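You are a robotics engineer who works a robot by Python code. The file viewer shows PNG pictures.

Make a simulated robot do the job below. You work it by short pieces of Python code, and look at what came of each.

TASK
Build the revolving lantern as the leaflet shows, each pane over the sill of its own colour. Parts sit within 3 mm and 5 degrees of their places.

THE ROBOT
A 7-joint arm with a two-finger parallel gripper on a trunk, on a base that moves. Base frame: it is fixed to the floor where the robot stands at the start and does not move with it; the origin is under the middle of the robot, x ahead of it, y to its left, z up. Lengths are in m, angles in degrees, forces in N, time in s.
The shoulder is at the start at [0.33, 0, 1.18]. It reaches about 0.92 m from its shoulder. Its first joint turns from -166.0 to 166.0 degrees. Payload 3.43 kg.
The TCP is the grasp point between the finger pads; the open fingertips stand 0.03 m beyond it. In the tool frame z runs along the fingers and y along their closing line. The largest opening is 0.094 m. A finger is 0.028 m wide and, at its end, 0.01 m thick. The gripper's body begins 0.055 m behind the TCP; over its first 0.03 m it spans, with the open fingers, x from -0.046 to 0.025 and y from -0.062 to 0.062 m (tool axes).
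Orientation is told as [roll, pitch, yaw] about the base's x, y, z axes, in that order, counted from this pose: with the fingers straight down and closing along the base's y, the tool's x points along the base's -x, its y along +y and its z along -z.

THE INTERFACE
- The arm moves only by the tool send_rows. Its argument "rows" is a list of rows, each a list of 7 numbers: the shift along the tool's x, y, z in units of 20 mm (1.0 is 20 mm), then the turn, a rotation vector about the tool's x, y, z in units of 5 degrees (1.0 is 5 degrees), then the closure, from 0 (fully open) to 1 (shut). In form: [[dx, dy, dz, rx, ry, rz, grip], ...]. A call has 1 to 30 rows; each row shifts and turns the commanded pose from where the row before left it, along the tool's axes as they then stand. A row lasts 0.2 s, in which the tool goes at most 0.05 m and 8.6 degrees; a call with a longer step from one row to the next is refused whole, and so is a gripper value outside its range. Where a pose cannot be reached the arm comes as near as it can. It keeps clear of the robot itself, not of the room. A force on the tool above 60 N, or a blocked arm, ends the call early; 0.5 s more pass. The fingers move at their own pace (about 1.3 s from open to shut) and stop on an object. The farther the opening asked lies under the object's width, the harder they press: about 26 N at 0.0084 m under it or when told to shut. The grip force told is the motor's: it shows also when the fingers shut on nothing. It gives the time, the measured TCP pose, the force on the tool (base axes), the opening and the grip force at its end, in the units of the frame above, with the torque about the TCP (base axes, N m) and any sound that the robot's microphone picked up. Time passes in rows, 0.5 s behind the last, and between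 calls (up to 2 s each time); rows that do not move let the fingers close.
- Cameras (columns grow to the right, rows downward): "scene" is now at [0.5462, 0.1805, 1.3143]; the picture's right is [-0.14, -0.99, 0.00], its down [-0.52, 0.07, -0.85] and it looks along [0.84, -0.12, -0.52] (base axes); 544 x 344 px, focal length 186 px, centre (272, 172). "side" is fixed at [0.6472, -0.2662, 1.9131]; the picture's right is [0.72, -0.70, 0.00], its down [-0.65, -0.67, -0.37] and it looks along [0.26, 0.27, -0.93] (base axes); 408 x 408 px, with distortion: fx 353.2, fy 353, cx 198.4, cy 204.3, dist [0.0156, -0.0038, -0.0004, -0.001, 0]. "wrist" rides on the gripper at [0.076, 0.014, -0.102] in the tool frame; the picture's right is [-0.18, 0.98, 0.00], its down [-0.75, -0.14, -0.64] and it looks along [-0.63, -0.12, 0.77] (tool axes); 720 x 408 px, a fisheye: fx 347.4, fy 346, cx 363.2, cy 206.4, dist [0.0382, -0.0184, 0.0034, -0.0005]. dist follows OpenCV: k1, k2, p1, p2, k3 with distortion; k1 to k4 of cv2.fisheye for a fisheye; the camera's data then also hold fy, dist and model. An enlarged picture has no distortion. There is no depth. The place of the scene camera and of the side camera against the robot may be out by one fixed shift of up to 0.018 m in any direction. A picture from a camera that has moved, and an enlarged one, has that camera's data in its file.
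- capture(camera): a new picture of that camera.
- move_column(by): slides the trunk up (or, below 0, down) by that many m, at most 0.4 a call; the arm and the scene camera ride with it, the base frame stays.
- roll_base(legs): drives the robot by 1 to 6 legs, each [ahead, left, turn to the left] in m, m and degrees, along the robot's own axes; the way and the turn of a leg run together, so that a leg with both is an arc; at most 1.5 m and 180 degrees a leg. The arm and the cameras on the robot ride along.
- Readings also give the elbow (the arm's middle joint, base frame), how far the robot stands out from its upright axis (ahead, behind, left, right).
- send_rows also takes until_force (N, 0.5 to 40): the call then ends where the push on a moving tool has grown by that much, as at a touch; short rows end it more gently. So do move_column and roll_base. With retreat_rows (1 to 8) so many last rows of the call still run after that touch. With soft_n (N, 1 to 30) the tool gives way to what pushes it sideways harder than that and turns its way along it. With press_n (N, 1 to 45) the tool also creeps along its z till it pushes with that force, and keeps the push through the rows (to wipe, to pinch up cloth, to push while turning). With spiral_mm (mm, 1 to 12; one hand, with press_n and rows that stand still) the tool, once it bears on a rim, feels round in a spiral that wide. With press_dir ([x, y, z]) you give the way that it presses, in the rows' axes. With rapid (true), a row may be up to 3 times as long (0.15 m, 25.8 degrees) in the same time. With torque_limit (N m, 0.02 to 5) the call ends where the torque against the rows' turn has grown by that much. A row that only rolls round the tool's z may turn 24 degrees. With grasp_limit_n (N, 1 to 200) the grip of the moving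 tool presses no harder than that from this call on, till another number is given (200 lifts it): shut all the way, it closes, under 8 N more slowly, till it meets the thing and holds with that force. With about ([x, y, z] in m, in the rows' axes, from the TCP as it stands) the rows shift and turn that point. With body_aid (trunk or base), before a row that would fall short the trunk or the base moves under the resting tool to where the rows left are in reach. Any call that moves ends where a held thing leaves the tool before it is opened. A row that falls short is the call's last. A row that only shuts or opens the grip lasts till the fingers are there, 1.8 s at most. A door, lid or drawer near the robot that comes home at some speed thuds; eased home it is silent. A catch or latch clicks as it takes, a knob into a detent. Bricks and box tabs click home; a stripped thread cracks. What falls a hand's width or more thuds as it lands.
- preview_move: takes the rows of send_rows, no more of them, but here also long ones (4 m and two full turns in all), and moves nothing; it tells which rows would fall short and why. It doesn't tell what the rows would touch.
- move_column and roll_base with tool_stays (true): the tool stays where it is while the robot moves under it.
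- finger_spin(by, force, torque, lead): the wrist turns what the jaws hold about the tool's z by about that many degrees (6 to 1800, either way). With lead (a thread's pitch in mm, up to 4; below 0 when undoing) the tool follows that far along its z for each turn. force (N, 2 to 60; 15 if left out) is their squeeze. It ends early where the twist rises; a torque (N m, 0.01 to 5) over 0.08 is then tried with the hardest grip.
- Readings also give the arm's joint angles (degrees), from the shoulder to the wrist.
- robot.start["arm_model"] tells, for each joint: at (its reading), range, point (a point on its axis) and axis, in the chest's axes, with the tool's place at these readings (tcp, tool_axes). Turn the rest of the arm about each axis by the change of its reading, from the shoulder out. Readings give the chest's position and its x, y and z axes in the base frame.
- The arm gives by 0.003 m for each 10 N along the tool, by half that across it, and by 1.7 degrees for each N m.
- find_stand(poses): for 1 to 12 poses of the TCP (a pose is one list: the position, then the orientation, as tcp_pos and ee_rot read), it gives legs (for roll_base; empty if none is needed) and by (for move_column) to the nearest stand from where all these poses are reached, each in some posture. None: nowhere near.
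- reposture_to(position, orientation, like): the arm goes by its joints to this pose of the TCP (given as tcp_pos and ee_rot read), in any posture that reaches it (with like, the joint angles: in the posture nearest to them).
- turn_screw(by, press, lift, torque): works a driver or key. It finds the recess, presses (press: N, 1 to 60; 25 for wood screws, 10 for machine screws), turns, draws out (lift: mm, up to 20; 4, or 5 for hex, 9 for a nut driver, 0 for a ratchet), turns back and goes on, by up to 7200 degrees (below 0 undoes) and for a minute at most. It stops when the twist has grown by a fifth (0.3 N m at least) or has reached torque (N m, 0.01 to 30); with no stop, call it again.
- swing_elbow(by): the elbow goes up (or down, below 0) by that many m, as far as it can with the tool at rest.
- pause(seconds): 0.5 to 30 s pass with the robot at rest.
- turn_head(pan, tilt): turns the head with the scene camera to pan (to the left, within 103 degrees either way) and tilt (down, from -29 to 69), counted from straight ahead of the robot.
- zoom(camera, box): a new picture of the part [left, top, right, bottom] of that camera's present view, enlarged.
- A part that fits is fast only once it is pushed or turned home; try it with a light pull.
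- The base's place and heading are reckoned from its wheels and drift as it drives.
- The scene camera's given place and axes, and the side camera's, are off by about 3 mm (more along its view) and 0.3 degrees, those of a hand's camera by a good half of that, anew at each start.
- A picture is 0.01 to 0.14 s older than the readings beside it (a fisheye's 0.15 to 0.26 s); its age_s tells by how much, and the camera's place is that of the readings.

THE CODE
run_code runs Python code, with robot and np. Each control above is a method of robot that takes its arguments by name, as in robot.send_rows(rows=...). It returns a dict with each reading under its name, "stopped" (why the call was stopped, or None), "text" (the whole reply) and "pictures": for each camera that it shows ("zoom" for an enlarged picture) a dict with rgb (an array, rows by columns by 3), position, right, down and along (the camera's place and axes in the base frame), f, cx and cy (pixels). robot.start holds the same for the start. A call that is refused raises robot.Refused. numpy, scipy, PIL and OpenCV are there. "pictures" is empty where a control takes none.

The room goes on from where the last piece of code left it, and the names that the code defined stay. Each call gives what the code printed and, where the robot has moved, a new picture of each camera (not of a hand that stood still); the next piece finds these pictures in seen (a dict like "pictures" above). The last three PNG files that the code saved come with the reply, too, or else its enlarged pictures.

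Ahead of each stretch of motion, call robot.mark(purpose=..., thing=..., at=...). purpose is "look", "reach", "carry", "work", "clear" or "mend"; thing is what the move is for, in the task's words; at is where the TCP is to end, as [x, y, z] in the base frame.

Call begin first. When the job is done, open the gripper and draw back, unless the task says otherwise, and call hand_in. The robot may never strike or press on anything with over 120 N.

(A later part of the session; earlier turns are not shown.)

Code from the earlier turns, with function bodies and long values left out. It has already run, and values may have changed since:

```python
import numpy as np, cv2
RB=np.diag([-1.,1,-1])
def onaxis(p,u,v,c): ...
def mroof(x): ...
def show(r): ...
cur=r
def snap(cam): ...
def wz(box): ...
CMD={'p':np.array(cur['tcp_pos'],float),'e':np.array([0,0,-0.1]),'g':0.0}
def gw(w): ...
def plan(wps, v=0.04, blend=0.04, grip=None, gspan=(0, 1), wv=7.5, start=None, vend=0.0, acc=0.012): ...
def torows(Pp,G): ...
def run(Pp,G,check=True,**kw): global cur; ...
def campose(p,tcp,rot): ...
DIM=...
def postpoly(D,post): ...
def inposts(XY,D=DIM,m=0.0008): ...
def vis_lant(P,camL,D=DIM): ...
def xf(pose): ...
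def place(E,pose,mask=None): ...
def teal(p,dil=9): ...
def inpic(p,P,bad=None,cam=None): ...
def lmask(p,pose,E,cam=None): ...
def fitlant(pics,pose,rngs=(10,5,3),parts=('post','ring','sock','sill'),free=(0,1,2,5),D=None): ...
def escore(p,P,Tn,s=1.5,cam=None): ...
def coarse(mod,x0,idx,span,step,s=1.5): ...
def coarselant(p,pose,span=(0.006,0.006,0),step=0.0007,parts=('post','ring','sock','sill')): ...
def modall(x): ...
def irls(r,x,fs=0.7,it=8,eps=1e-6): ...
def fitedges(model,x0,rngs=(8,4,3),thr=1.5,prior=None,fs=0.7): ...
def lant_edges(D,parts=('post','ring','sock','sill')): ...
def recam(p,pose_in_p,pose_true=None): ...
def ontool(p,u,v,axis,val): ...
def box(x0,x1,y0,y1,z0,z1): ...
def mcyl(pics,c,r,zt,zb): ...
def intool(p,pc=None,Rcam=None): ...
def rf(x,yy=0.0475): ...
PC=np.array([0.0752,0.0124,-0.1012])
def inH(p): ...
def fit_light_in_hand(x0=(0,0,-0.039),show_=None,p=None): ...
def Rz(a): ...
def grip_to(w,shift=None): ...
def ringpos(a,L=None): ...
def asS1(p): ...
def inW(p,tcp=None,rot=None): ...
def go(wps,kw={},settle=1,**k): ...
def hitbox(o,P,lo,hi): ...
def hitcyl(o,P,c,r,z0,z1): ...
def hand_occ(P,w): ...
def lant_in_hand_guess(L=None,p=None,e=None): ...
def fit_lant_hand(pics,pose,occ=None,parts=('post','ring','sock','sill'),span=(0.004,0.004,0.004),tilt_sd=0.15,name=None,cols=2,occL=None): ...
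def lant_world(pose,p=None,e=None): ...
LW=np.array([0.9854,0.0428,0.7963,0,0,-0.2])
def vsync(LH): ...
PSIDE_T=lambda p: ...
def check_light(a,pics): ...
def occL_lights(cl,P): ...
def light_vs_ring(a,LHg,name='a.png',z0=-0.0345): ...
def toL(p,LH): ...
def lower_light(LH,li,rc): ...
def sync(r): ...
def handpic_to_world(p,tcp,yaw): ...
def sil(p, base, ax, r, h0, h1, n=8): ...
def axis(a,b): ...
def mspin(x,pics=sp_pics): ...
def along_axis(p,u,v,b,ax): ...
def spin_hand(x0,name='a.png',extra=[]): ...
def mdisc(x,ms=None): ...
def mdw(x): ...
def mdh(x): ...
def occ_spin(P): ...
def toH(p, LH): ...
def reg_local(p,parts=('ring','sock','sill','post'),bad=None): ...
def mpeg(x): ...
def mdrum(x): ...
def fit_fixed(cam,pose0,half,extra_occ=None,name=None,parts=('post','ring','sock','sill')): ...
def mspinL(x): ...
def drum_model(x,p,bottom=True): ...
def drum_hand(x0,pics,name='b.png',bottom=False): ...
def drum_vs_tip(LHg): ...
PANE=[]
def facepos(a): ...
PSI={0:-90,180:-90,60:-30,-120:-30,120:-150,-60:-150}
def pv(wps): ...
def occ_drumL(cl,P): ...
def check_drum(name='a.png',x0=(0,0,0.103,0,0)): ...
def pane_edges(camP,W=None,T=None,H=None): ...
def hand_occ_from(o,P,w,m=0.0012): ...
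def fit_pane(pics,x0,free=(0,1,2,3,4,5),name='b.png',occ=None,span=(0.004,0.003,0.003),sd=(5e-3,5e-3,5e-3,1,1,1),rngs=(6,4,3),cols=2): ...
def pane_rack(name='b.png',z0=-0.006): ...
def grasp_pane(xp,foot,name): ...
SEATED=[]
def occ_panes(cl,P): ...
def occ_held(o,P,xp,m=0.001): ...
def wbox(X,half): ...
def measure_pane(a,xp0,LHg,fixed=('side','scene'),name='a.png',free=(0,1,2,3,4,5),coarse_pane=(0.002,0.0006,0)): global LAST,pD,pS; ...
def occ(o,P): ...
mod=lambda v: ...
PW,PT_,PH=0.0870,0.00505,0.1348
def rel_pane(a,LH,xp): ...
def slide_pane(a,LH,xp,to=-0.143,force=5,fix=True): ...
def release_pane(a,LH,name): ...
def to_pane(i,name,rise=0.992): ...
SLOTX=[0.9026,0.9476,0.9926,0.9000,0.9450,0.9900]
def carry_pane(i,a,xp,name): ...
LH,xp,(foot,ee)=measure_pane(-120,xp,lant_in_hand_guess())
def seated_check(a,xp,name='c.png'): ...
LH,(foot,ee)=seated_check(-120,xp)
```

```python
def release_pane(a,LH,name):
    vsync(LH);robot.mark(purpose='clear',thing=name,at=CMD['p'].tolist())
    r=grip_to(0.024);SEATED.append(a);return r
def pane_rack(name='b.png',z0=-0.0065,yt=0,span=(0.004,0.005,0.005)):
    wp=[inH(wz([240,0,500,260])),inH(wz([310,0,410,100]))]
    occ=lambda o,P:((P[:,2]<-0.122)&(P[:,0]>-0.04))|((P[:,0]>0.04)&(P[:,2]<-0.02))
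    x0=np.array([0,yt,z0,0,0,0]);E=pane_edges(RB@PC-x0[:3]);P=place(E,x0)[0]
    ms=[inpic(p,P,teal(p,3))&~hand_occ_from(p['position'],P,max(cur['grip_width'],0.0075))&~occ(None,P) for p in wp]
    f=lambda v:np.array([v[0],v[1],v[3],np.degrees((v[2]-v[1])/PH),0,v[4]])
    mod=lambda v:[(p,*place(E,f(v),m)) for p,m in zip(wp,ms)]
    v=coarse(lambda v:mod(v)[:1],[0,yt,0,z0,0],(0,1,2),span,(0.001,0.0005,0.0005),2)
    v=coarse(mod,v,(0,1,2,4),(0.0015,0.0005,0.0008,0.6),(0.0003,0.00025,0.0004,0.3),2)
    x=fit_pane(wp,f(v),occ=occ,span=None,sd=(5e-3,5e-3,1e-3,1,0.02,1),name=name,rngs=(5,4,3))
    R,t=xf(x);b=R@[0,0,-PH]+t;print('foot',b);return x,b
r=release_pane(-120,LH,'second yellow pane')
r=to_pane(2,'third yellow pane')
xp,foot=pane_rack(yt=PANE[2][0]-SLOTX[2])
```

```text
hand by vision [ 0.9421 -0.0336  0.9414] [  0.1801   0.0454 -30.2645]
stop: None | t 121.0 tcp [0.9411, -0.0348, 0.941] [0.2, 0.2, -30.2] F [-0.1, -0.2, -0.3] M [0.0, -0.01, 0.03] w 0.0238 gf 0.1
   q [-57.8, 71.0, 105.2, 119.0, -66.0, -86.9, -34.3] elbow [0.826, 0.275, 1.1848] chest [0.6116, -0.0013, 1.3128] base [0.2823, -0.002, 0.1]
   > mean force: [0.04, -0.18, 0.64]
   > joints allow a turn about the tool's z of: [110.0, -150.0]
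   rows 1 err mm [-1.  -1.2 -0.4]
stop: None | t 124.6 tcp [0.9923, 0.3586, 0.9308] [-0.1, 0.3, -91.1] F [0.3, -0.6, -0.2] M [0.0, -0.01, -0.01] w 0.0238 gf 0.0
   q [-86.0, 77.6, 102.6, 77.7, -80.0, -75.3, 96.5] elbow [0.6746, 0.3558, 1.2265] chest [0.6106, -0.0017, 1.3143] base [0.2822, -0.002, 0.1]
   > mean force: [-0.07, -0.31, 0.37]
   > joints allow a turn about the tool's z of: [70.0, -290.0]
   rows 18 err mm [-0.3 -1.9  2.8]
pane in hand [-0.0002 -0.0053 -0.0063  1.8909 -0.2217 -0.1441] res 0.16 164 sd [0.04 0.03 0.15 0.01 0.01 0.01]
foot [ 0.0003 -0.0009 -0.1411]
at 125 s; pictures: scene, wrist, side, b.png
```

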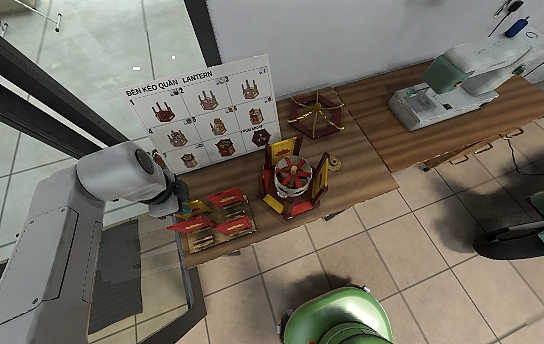

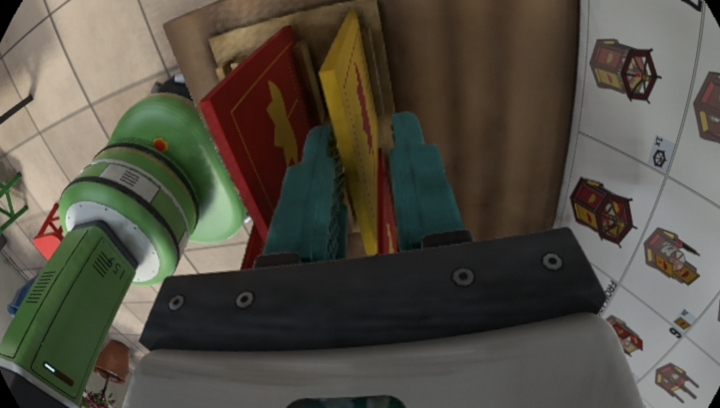

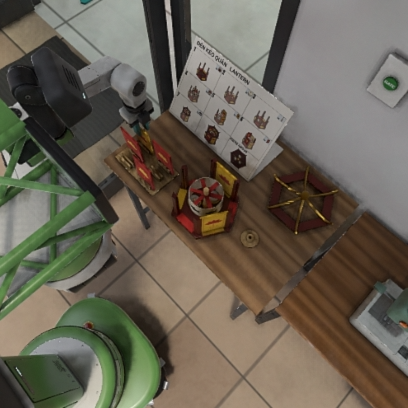

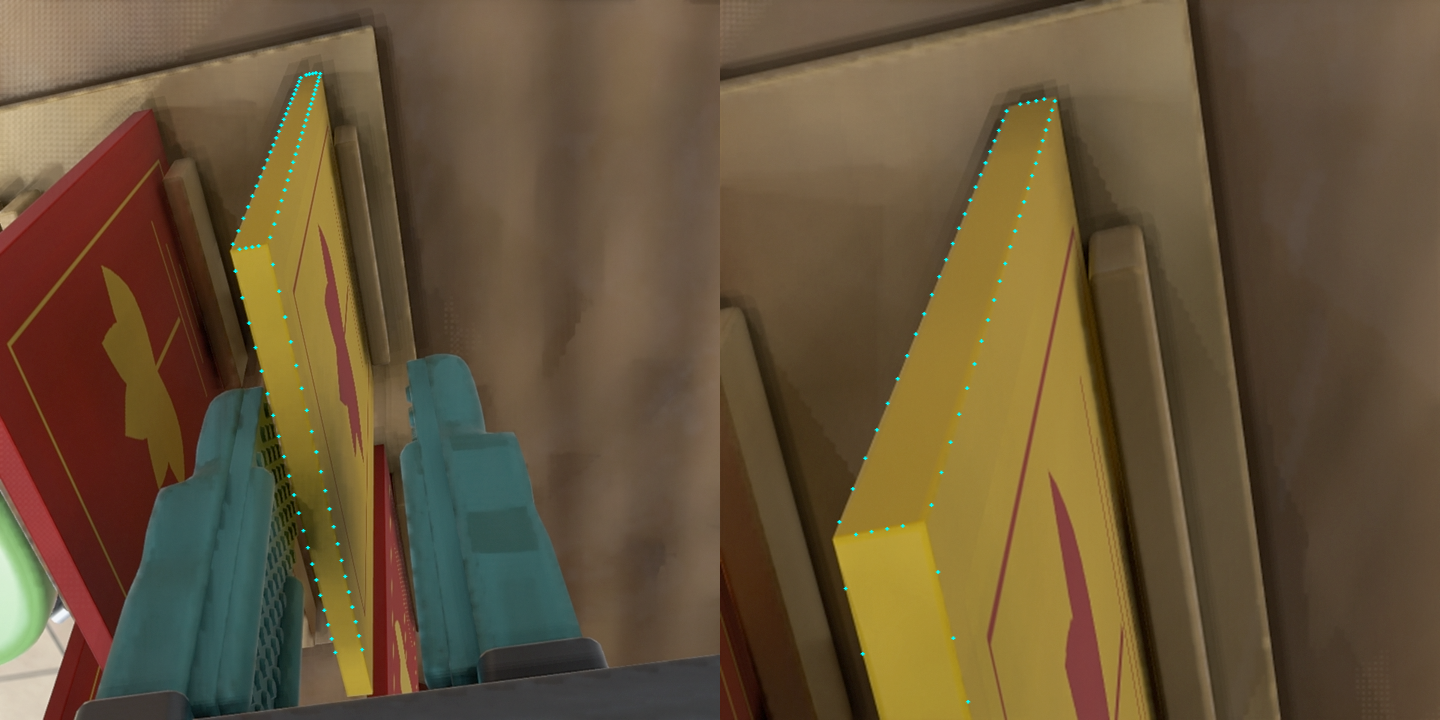

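```python
r=grasp_pane(xp,foot,'third yellow pane')
xp,foot=pane_rack(span=(0.003,0.001,0.001),name=None)
assert 0.002<cur['grip_width']<0.006 and abs(xp[1])<0.001
r=carry_pane(2,120,xp,'third yellow pane')
```

```text
stop: None | t 125.7 tcp [0.9916, 0.3601, 0.9327] [-0.1, 0.3, -91.1] F [0.6, -0.9, 0.1] M [-0.02, -0.01, 0.01] w 0.0038 gf 25.6
   q [-86.1, 77.7, 102.6, 77.9, -80.0, -75.4, 96.5] elbow [0.6722, 0.3576, 1.2276] chest [0.6106, -0.0018, 1.3143] base [0.2823, -0.002, 0.1]
   > joints allow a turn about the tool's z of: [70.0, -290.0]
   rows 2 err mm [ 0.1 -0.6  4.7]
pane in hand [ 0.0002  0.0003 -0.0069  0.1058 -0.1167  0.4585] res 0.15 135 sd [0.04 0.05 0.15 0.01 0.01 0.06]
foot [ 0.0005  0.0006 -0.1417]
stop: None | t 129.8 tcp [0.9412, 0.119, 1.0888] [-0.1, 0.3, -150.0] F [-1.6, 0.0, -1.2] M [-0.01, 0.0, 0.01] w 0.0038 gf 25.9
   q [-80.1, 81.0, 86.7, 121.8, -83.7, -97.6, 108.9] elbow [0.7132, 0.3513, 1.2537] chest [0.6109, 0.0004, 1.3104] base [0.2823, -0.0021, 0.1]
   > mean force: [-0.3, 0.06, 0.01]
   > joints allow a turn about the tool's z of: [30.0, -280.0]
   rows 20 err mm [-0.4 -0.4  2.6]
at 130 s; pictures: scene, wrist, side, 372_zoom.png, 373_zoom.png
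```

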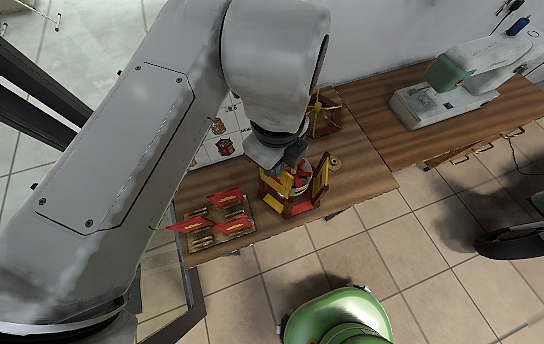

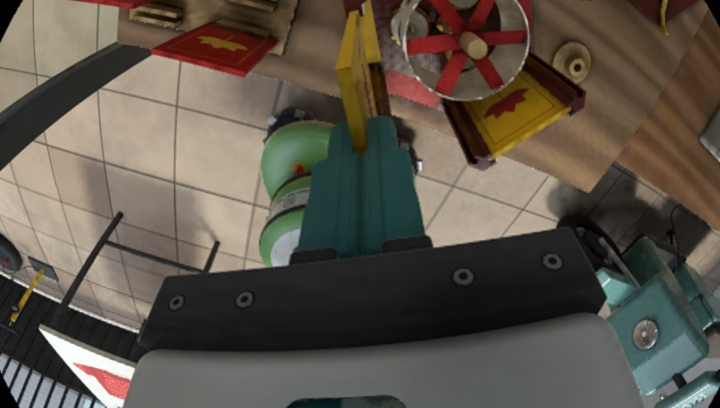

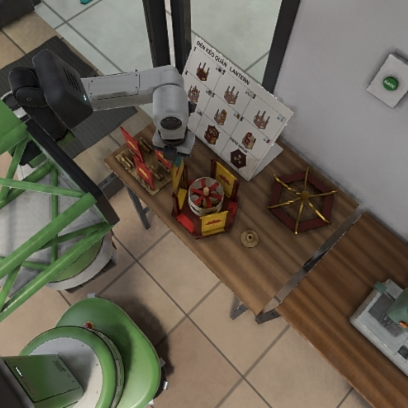

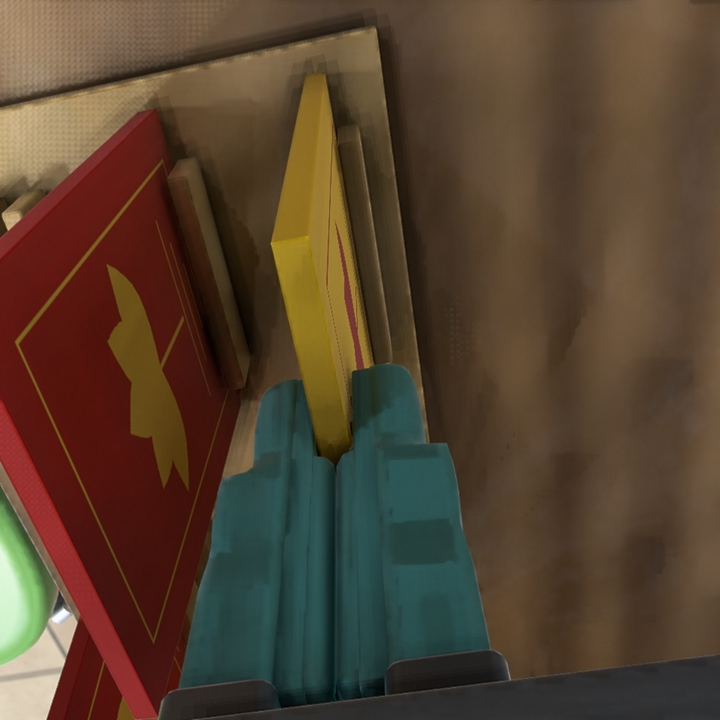

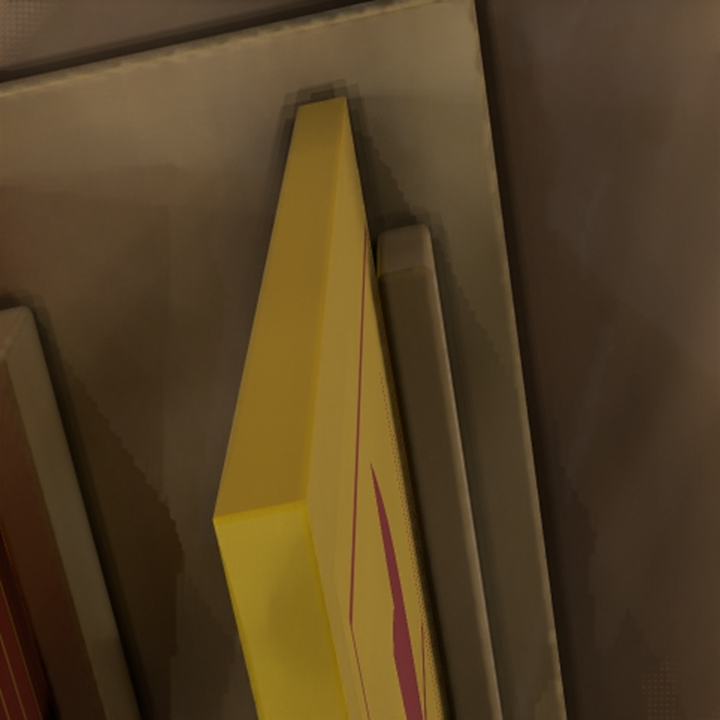

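```python
xp[1]=-0.0001;xp[3]=0;xp[5]=0.1
LH,xp,(foot,ee)=measure_pane(120,xp,lant_in_hand_guess())
```

```text
lantern in hand [  0.0022   0.0884  -0.2893  -0.2397   0.0304 149.9822] res 0.13 155 sd [0.02 0.01 0.03 0.01 0.01 0.01]
side [ 0.9734  0.0342  0.7925 -0.1105  0.1078  0.1179] 0.1 191
scene [ 0.9751  0.0333  0.7917 -0.1572  0.096   0.002 ] 0.06 130
pane in hand [ 0.0004 -0.0001 -0.0076  0.0285 -0.0393 -0.015 ] res 0.18 338 sd [0.01 0.01 0.03 0.   0.01 0.01]
foot vs groove mouth (mm) [-1.3   0.03  4.19] lean/yaw [-0.16  0.11  0.  ]
at 130 s; pictures: c.png, a.png
```

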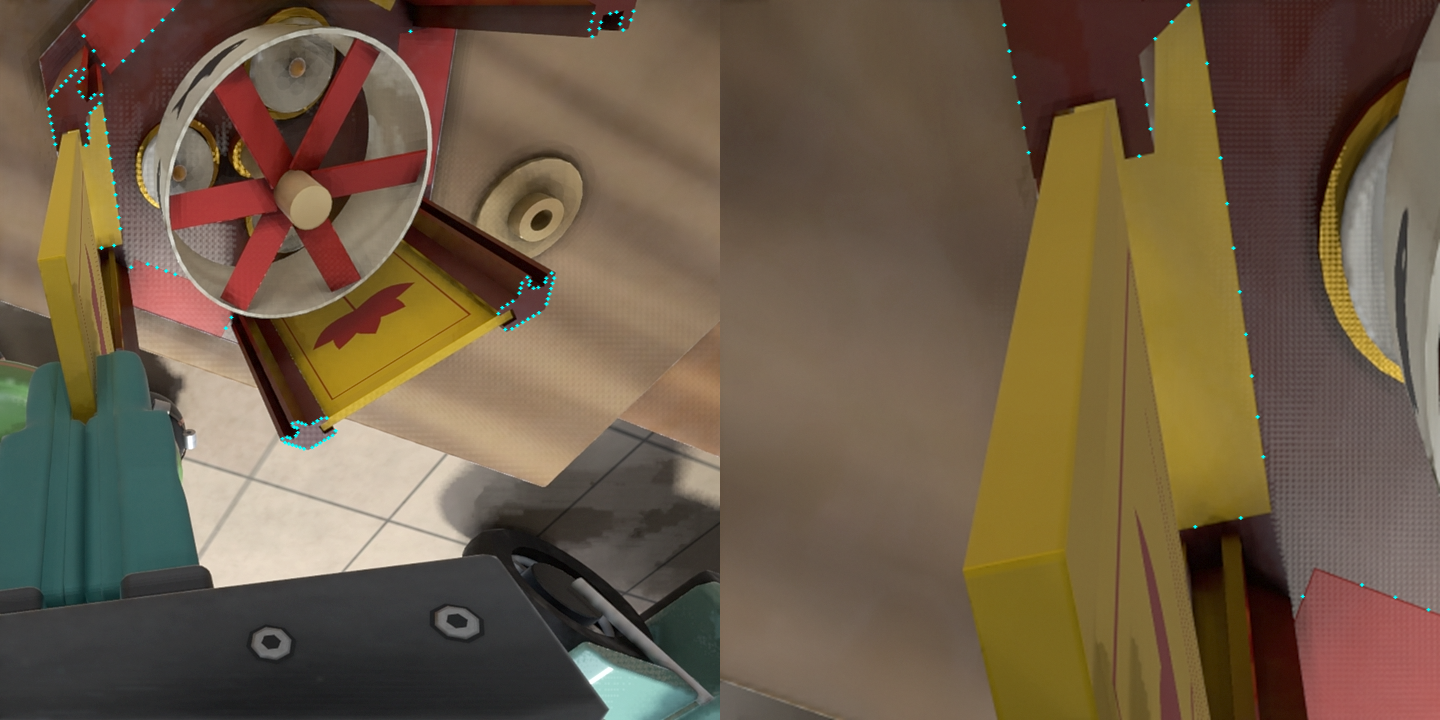

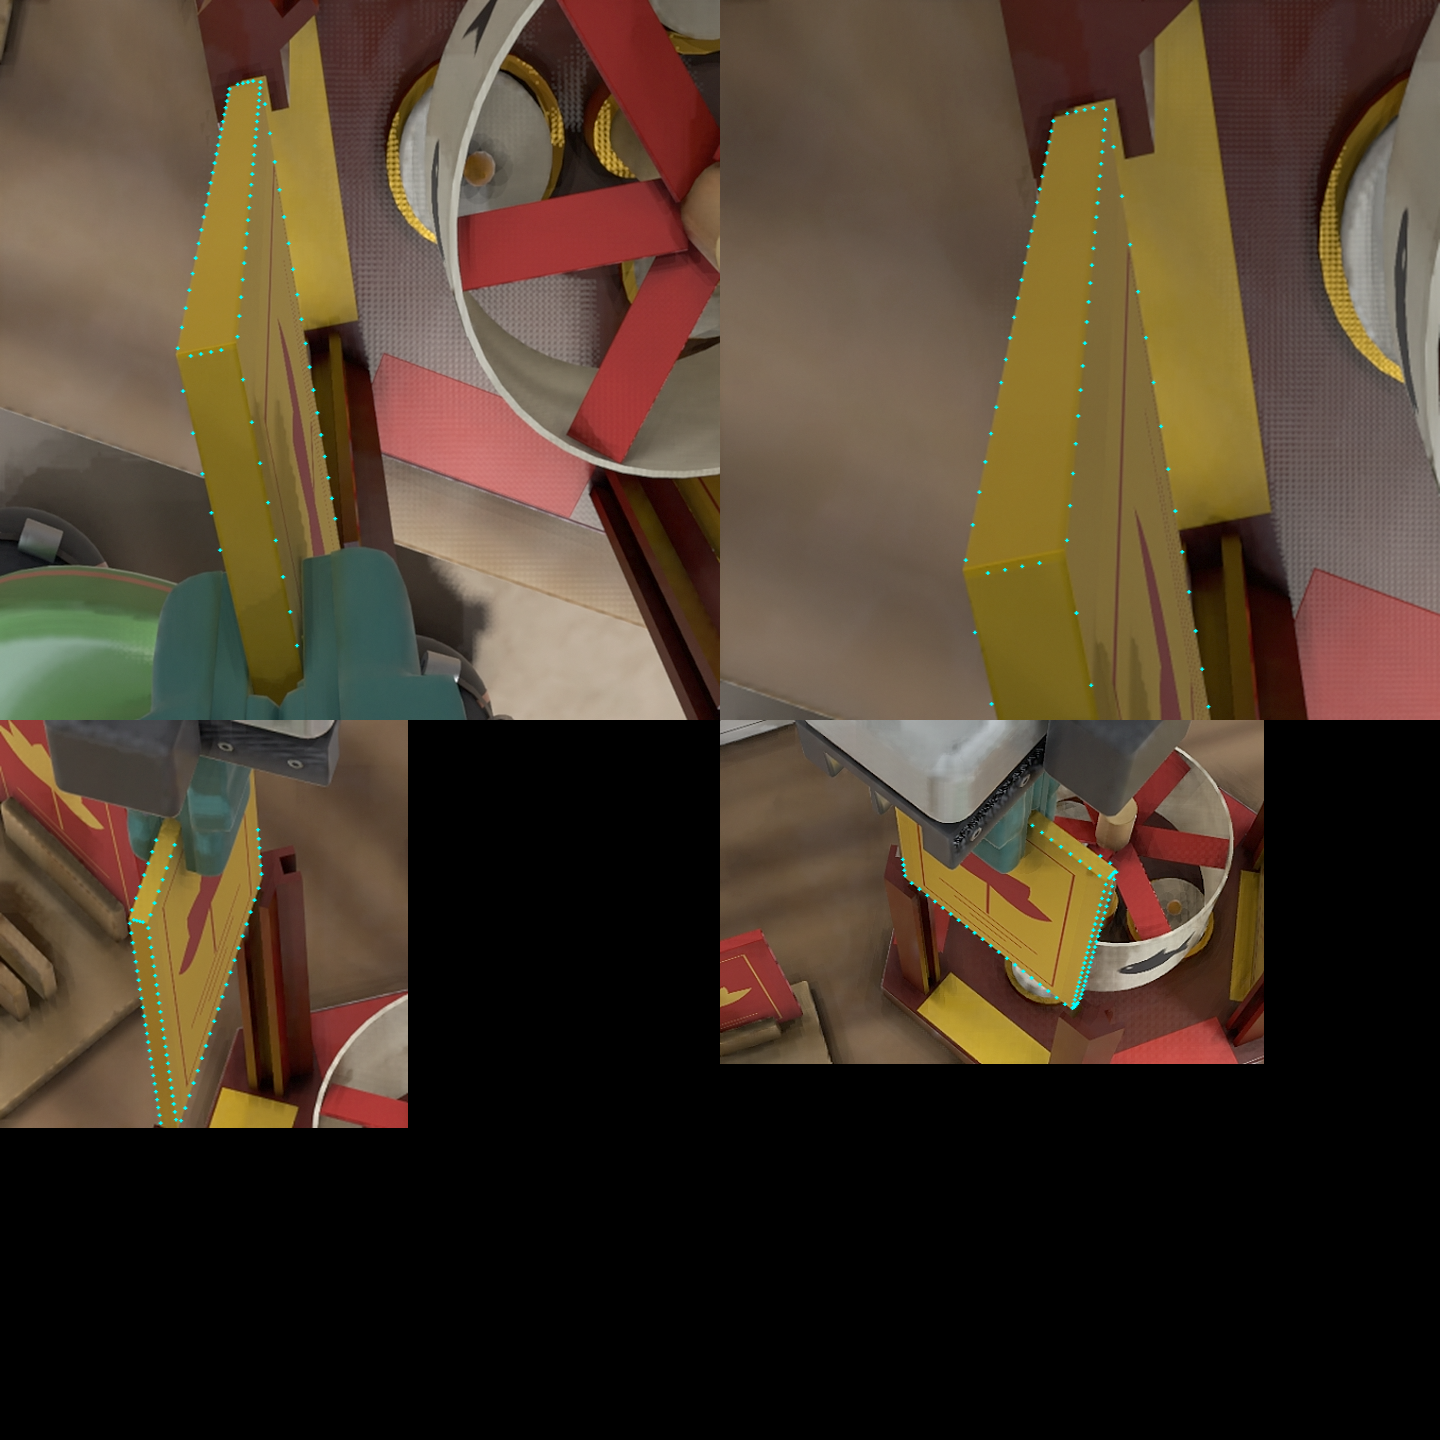

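```python
r=slide_pane(120,LH,xp)
LH,(foot,ee)=seated_check(120,xp)
```

```text
foot vs groove mouth (mm) [-1.3   0.03  4.19] lean/yaw [-0.16  0.11  0.  ]
hand by vision [0.9432 0.1205 1.0856] [  -0.1923    0.1462 -150.0725]
shift mm [ 1.03 -0.45  0.  ] rows 26
stop: stopped in row 25: the force on the tool changed by as much as was asked; the commanded pose now lies on the row's line, as far along as the tool got | t 137.0 tcp [0.9393, 0.1179, 0.9446] [0.1, 0.1, -150.0] F [0.6, 0.0, 2.8] M [0.09, -0.11, 0.02] w 0.0038 gf 26.0
   q [-82.8, 69.8, 102.5, 116.3, -66.4, -88.2, 113.7] elbow [0.6923, 0.3379, 1.1761] chest [0.6108, 0.0005, 1.3103] base [0.2822, -0.002, 0.1]
   > joints allow a turn about the tool's z of: [60.0, -300.0]
   > stopped in row 25: the force on the tool changed by as much as was asked; the commanded pose now lies on the row's line, as far along as the tool got
   rows 26 err mm [-2.7 -1.9  6.2]
lantern in hand [ -0.0003   0.0872  -0.1462   0.0527  -0.0224 150.0541] res 0.18 191 sd [0.03 0.02 0.02 0.01 0.01 0.01]
foot vs groove mouth (mm) [   0.74    0.73 -139.25] lean/yaw [ 0.06 -0.08 -0.07]
at 137 s; pictures: scene, wrist, side, c.png
```

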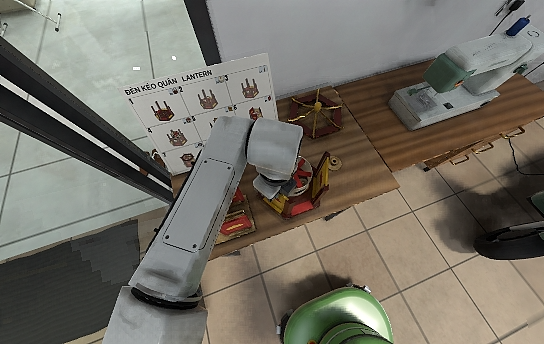

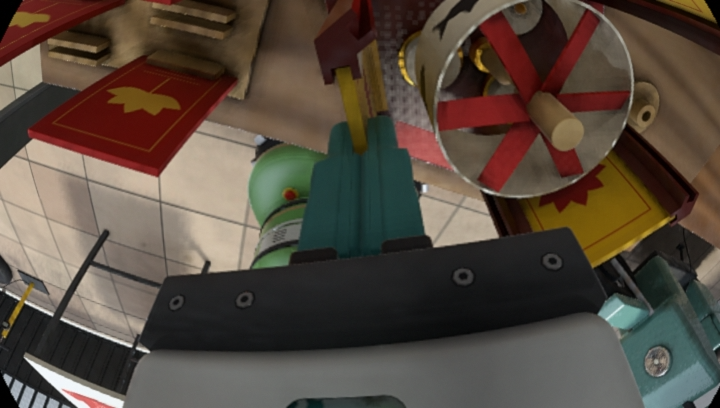

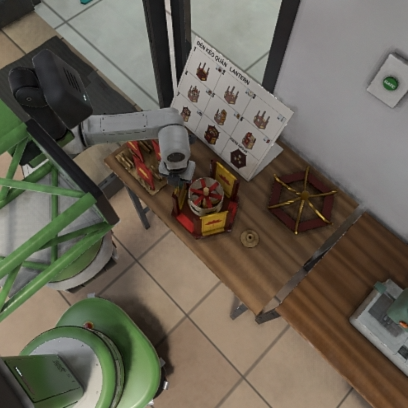

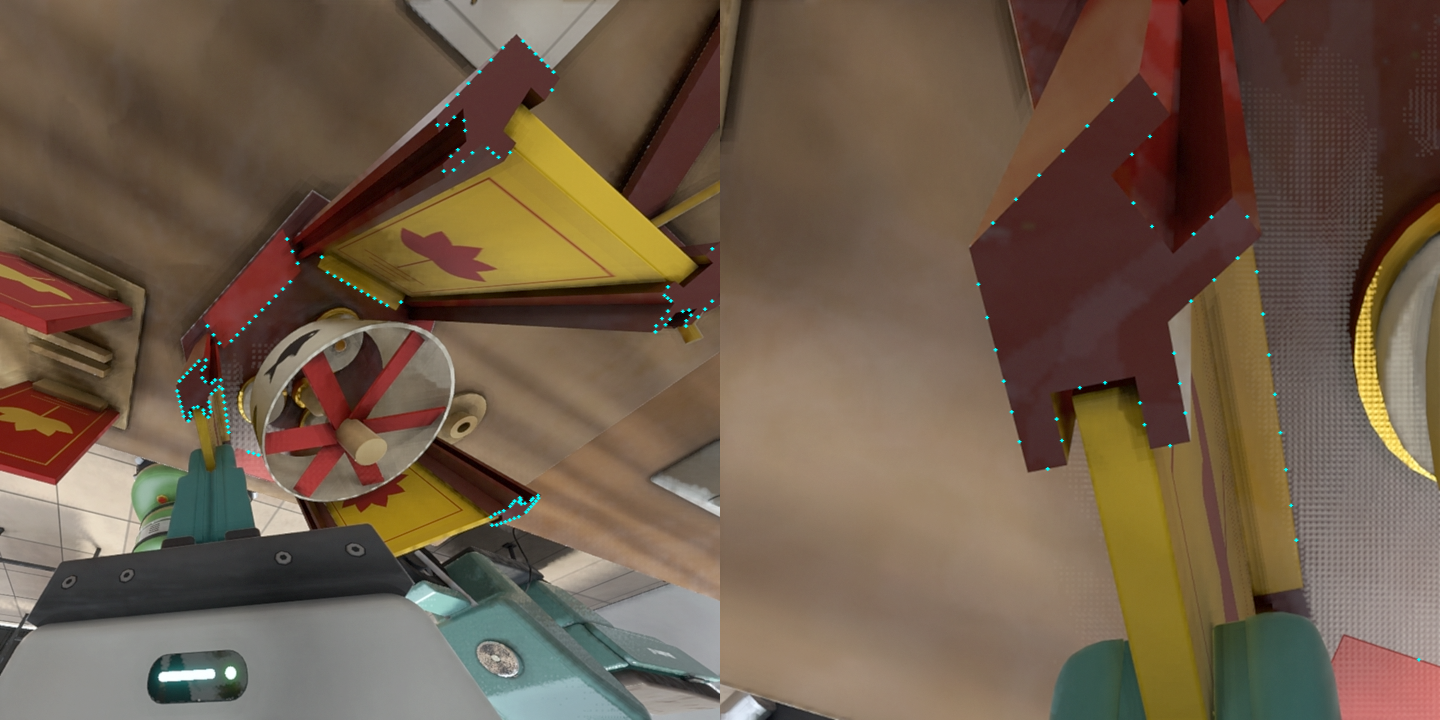

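```python
r=release_pane(120,LH,'third yellow pane')
r=to_pane(5,'first red pane')
xp,foot=pane_rack(yt=PANE[5][0]-SLOTX[5])
```

```text
hand by vision [0.9417 0.1183 0.9425] [   0.0344   -0.0457 -150.1441]
stop: None | t 138.0 tcp [0.9394, 0.118, 0.9442] [0.1, 0.0, -150.0] F [-0.7, 0.5, 0.4] M [0.01, 0.0, 0.03] w 0.024 gf 0.0
   q [-82.8, 69.8, 102.6, 116.2, -66.4, -88.2, 113.7] elbow [0.6923, 0.3379, 1.1761] chest [0.6109, 0.0005, 1.3104] base [0.2823, -0.002, 0.1]
   > mean force: [-0.07, 0.09, 0.8]
   > joints allow a turn about the tool's z of: [60.0, -300.0]
   rows 1 err mm [-2.3 -0.3  1.7]
stop: None | t 141.3 tcp [0.987, 0.2506, 0.93] [-0.1, -0.1, -91.2] F [0.7, 0.2, -0.7] M [0.01, 0.02, 0.0] w 0.024 gf 0.0
   q [-86.8, 65.7, 93.2, 95.1, -65.5, -89.3, 81.9] elbow [0.6674, 0.3297, 1.1543] chest [0.6108, 0.0005, 1.31] base [0.2822, -0.002, 0.1]
   > mean force: [0.04, 0.15, -0.06]
   > joints allow a turn about the tool's z of: [90.0, -270.0]
   rows 16 err mm [-3.   0.1  2. ]
pane in hand [ 0.0004 -0.0034 -0.0058  2.0808  0.0013 -0.043 ] res 0.26 165 sd [0.04 0.02 0.13 0.01 0.01 0.02]
foot [ 0.0004  0.0015 -0.1405]
at 141 s; pictures: scene, wrist, side, b.png
```

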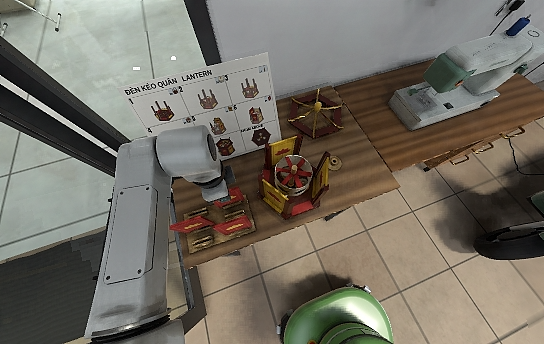

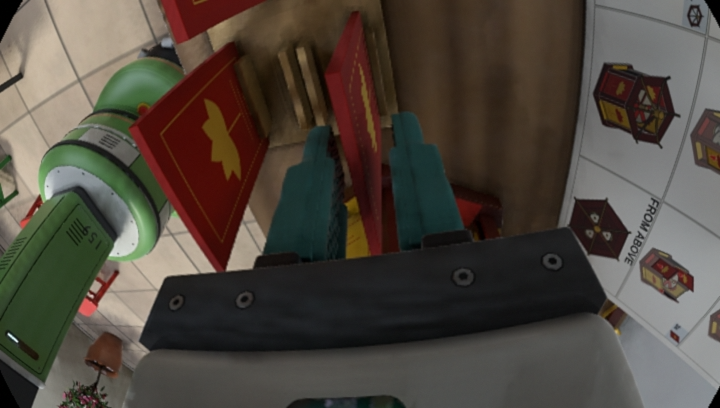

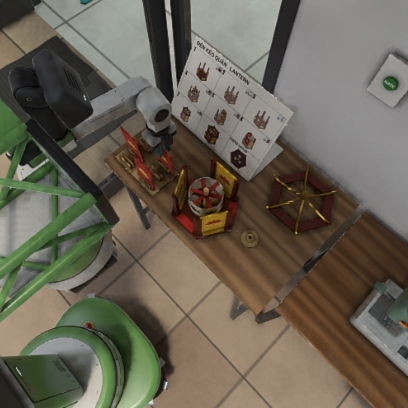

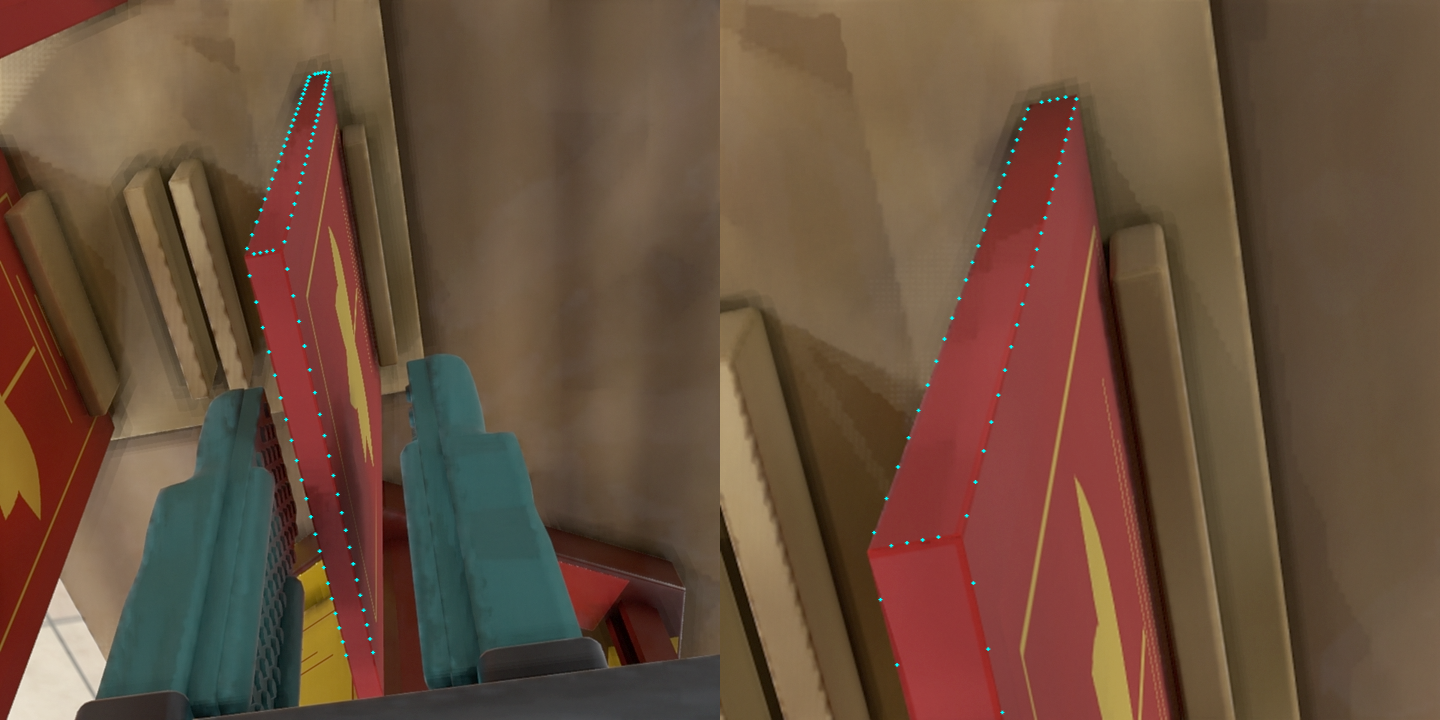

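```python
r=grasp_pane(xp,foot,'first red pane')
xp,foot=pane_rack(span=(0.003,0.001,0.001))
assert 0.002<cur['grip_width']<0.006 and abs(xp[1])<0.001
r=carry_pane(5,60,xp,'first red pane')
```

```text
stop: None | t 142.4 tcp [0.9899, 0.2494, 0.9313] [-0.1, -0.1, -91.2] F [0.9, 0.5, 2.7] M [0.01, 0.02, 0.05] w 0.004 gf 25.8
   q [-86.5, 65.8, 93.1, 94.9, -65.6, -89.4, 81.9] elbow [0.6677, 0.3309, 1.1563] chest [0.6108, 0.0005, 1.3101] base [0.2823, -0.002, 0.1]
   > joints allow a turn about the tool's z of: [90.0, -270.0]
   rows 2 err mm [-1.3 -0.7  3.3]
pane in hand [ 0.0004 -0.0002 -0.0068 -0.0292 -0.0065 -0.3012] res 0.23 140 sd [0.03 0.04 0.11 0.01 0.01 0.05]
foot [ 0.0004 -0.0003 -0.1416]
stop: None | t 146.5 tcp [1.0291, 0.1167, 1.0878] [0.2, 0.3, -30.2] F [0.0, -0.1, -0.4] M [0.03, 0.01, 0.04] w 0.004 gf 25.6
   q [-69.0, 80.4, 84.0, 105.3, -82.0, -98.5, -5.2] elbow [0.7794, 0.3278, 1.2531] chest [0.61, -0.0015, 1.309] base [0.2823, -0.002, 0.1]
   > mean force: [0.25, 0.2, -0.09]
   > joints allow a turn about the tool's z of: [40.0, -170.0]
   rows 20 err mm [-0.2 -2.6  1.7]
at 147 s; pictures: scene, wrist, side, b.png
```

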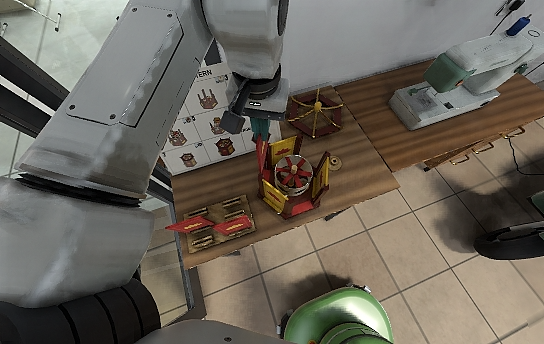

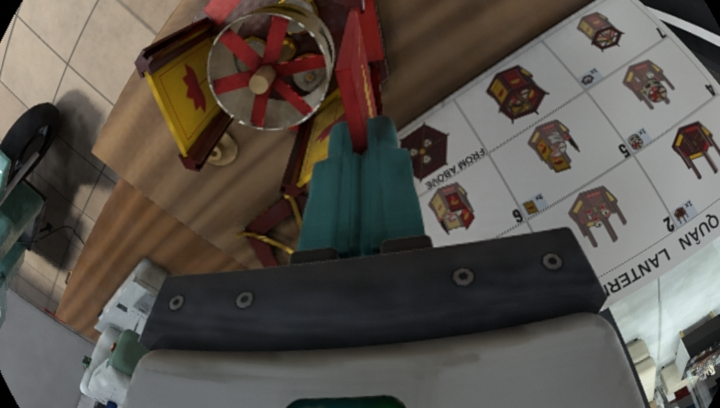

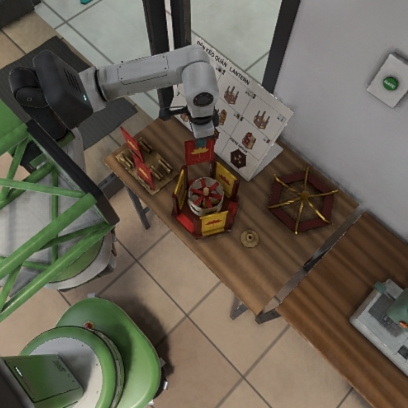

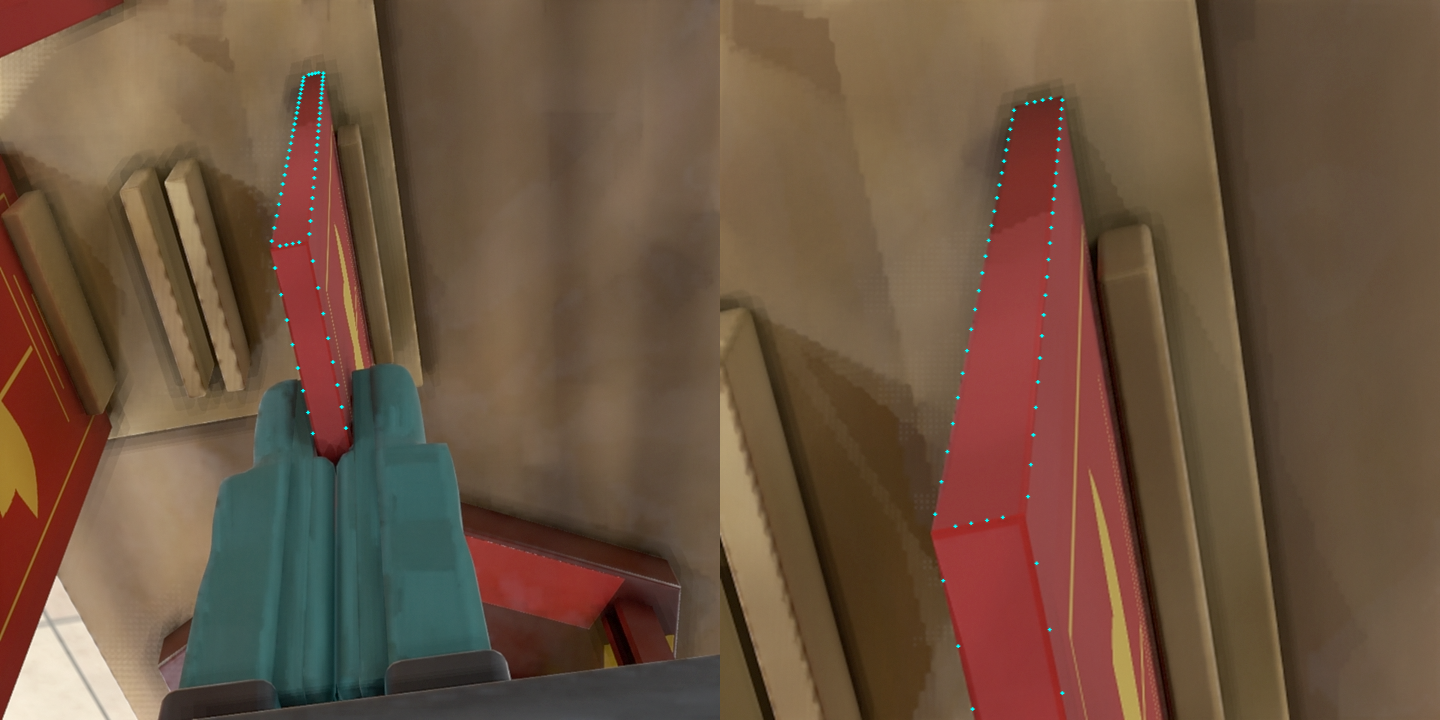

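```python
xp[1]=-0.0001;xp[3]=0;xp[5]=0.05
LH,xp,(foot,ee)=measure_pane(60,xp,lant_in_hand_guess())
```

```text
lantern in hand [ 0.0008 -0.0875 -0.2897 -0.2122 -0.0034 30.2449] res 0.16 141 sd [0.03 0.07 0.05 0.03 0.01 0.01]
side [ 0.9731  0.0341  0.7925 -0.1126  0.1195  0.2037] 0.09 179
scene [ 0.9749  0.0332  0.7918 -0.1514  0.0903  0.1101] 0.08 164
pane in hand [ 0.0004 -0.     -0.0066 -0.0353  0.023  -0.0645] res 0.37 373 sd [0.02 0.02 0.05 0.01 0.01 0.02]
foot vs groove mouth (mm) [ 0.21 -1.03  5.58] lean/yaw [ 0.15  0.13 -0.31]
at 147 s; pictures: c.png, a.png
```

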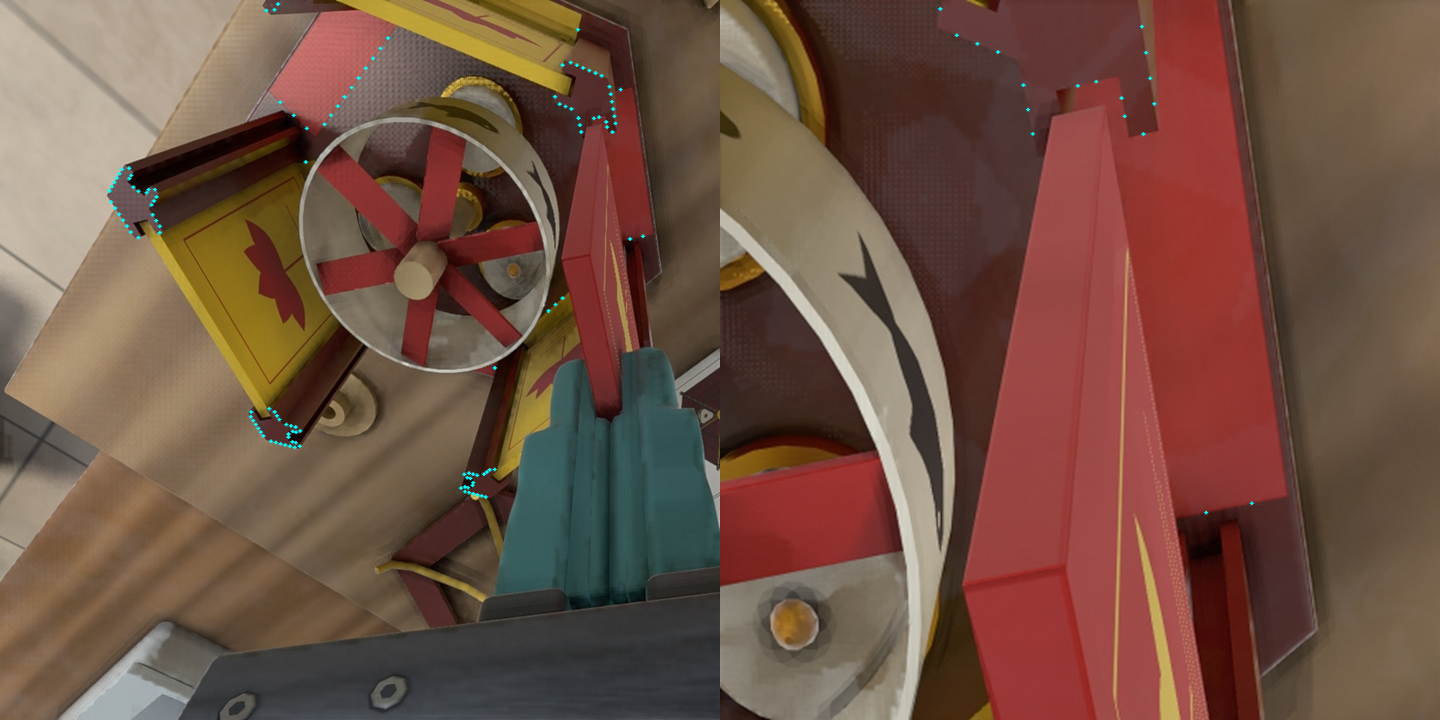

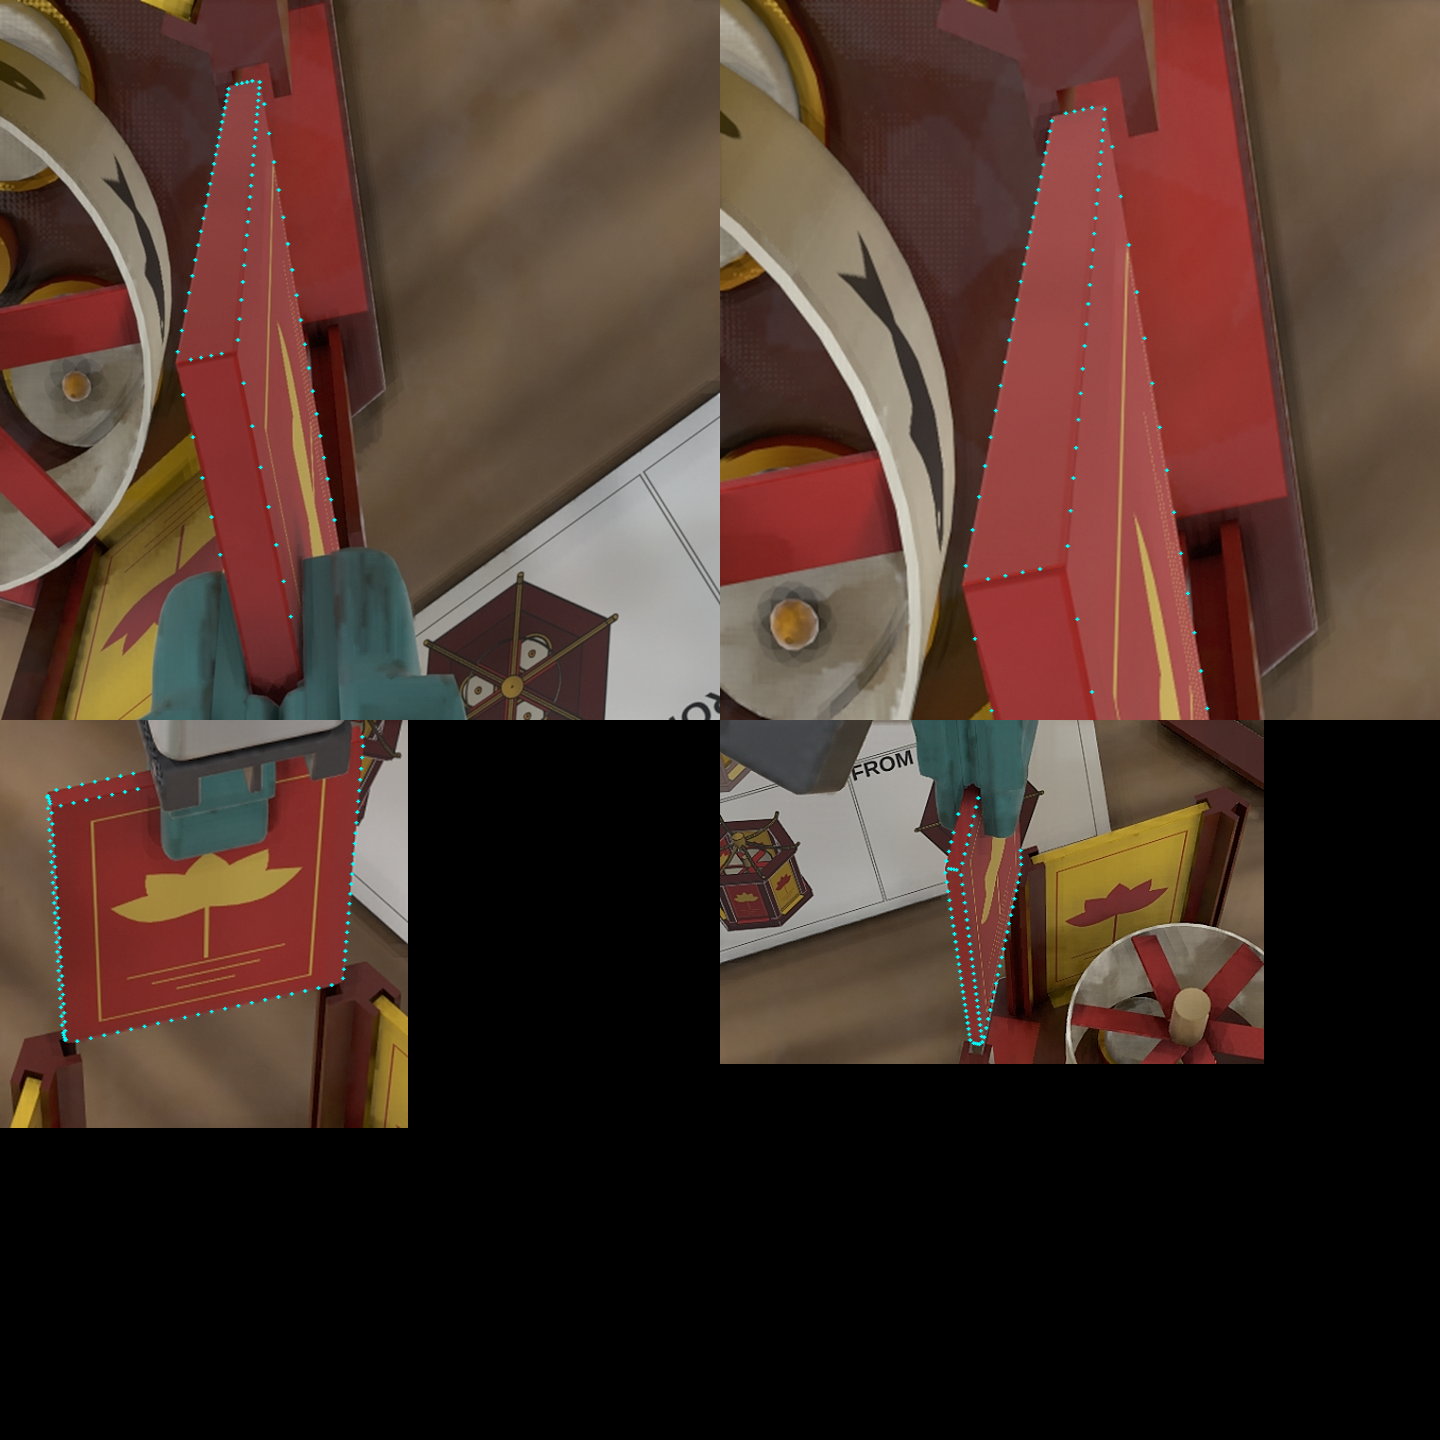

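```python
LW[5]=0.02
r=slide_pane(60,LH,xp)
LH,(foot,ee)=seated_check(60,xp)
```

```text
foot vs groove mouth (mm) [ 0.21 -1.03  5.58] lean/yaw [ 0.15  0.13 -0.31]
hand by vision [1.0288 0.1188 1.086 ] [  0.1816   0.1098 -30.2247]
shift mm [-0.55  1.4  -0.01] rows 26
stop: stopped in row 25: the force on the tool changed by as much as was asked; the commanded pose now lies on the row's line, as far along as the tool got | t 153.7 tcp [1.0283, 0.1193, 0.9434] [0.2, 0.0, -29.6] F [-0.5, -0.3, 1.8] M [-0.04, 0.02, 0.01] w 0.004 gf 26.2
   q [-70.6, 69.7, 96.4, 99.8, -68.8, -87.5, -1.2] elbow [0.7601, 0.3147, 1.1804] chest [0.6099, -0.0015, 1.3088] base [0.2822, -0.002, 0.1]
   > joints allow a turn about the tool's z of: [170.0, -190.0]
   > stopped in row 25: the force on the tool changed by as much as was asked; the commanded pose now lies on the row's line, as far along as the tool got
   rows 26 err mm [-0.7 -0.5  6. ]
lantern in hand [ 0.0001 -0.0887 -0.1447 -0.0141  0.0419 29.8438] res 0.21 154 sd [0.03 0.04 0.03 0.01 0.02 0.01]
foot vs groove mouth (mm) [  -0.02    0.65 -139.61] lean/yaw [-0.   -0.01  0.09]
at 154 s; pictures: scene, wrist, side, c.png
```

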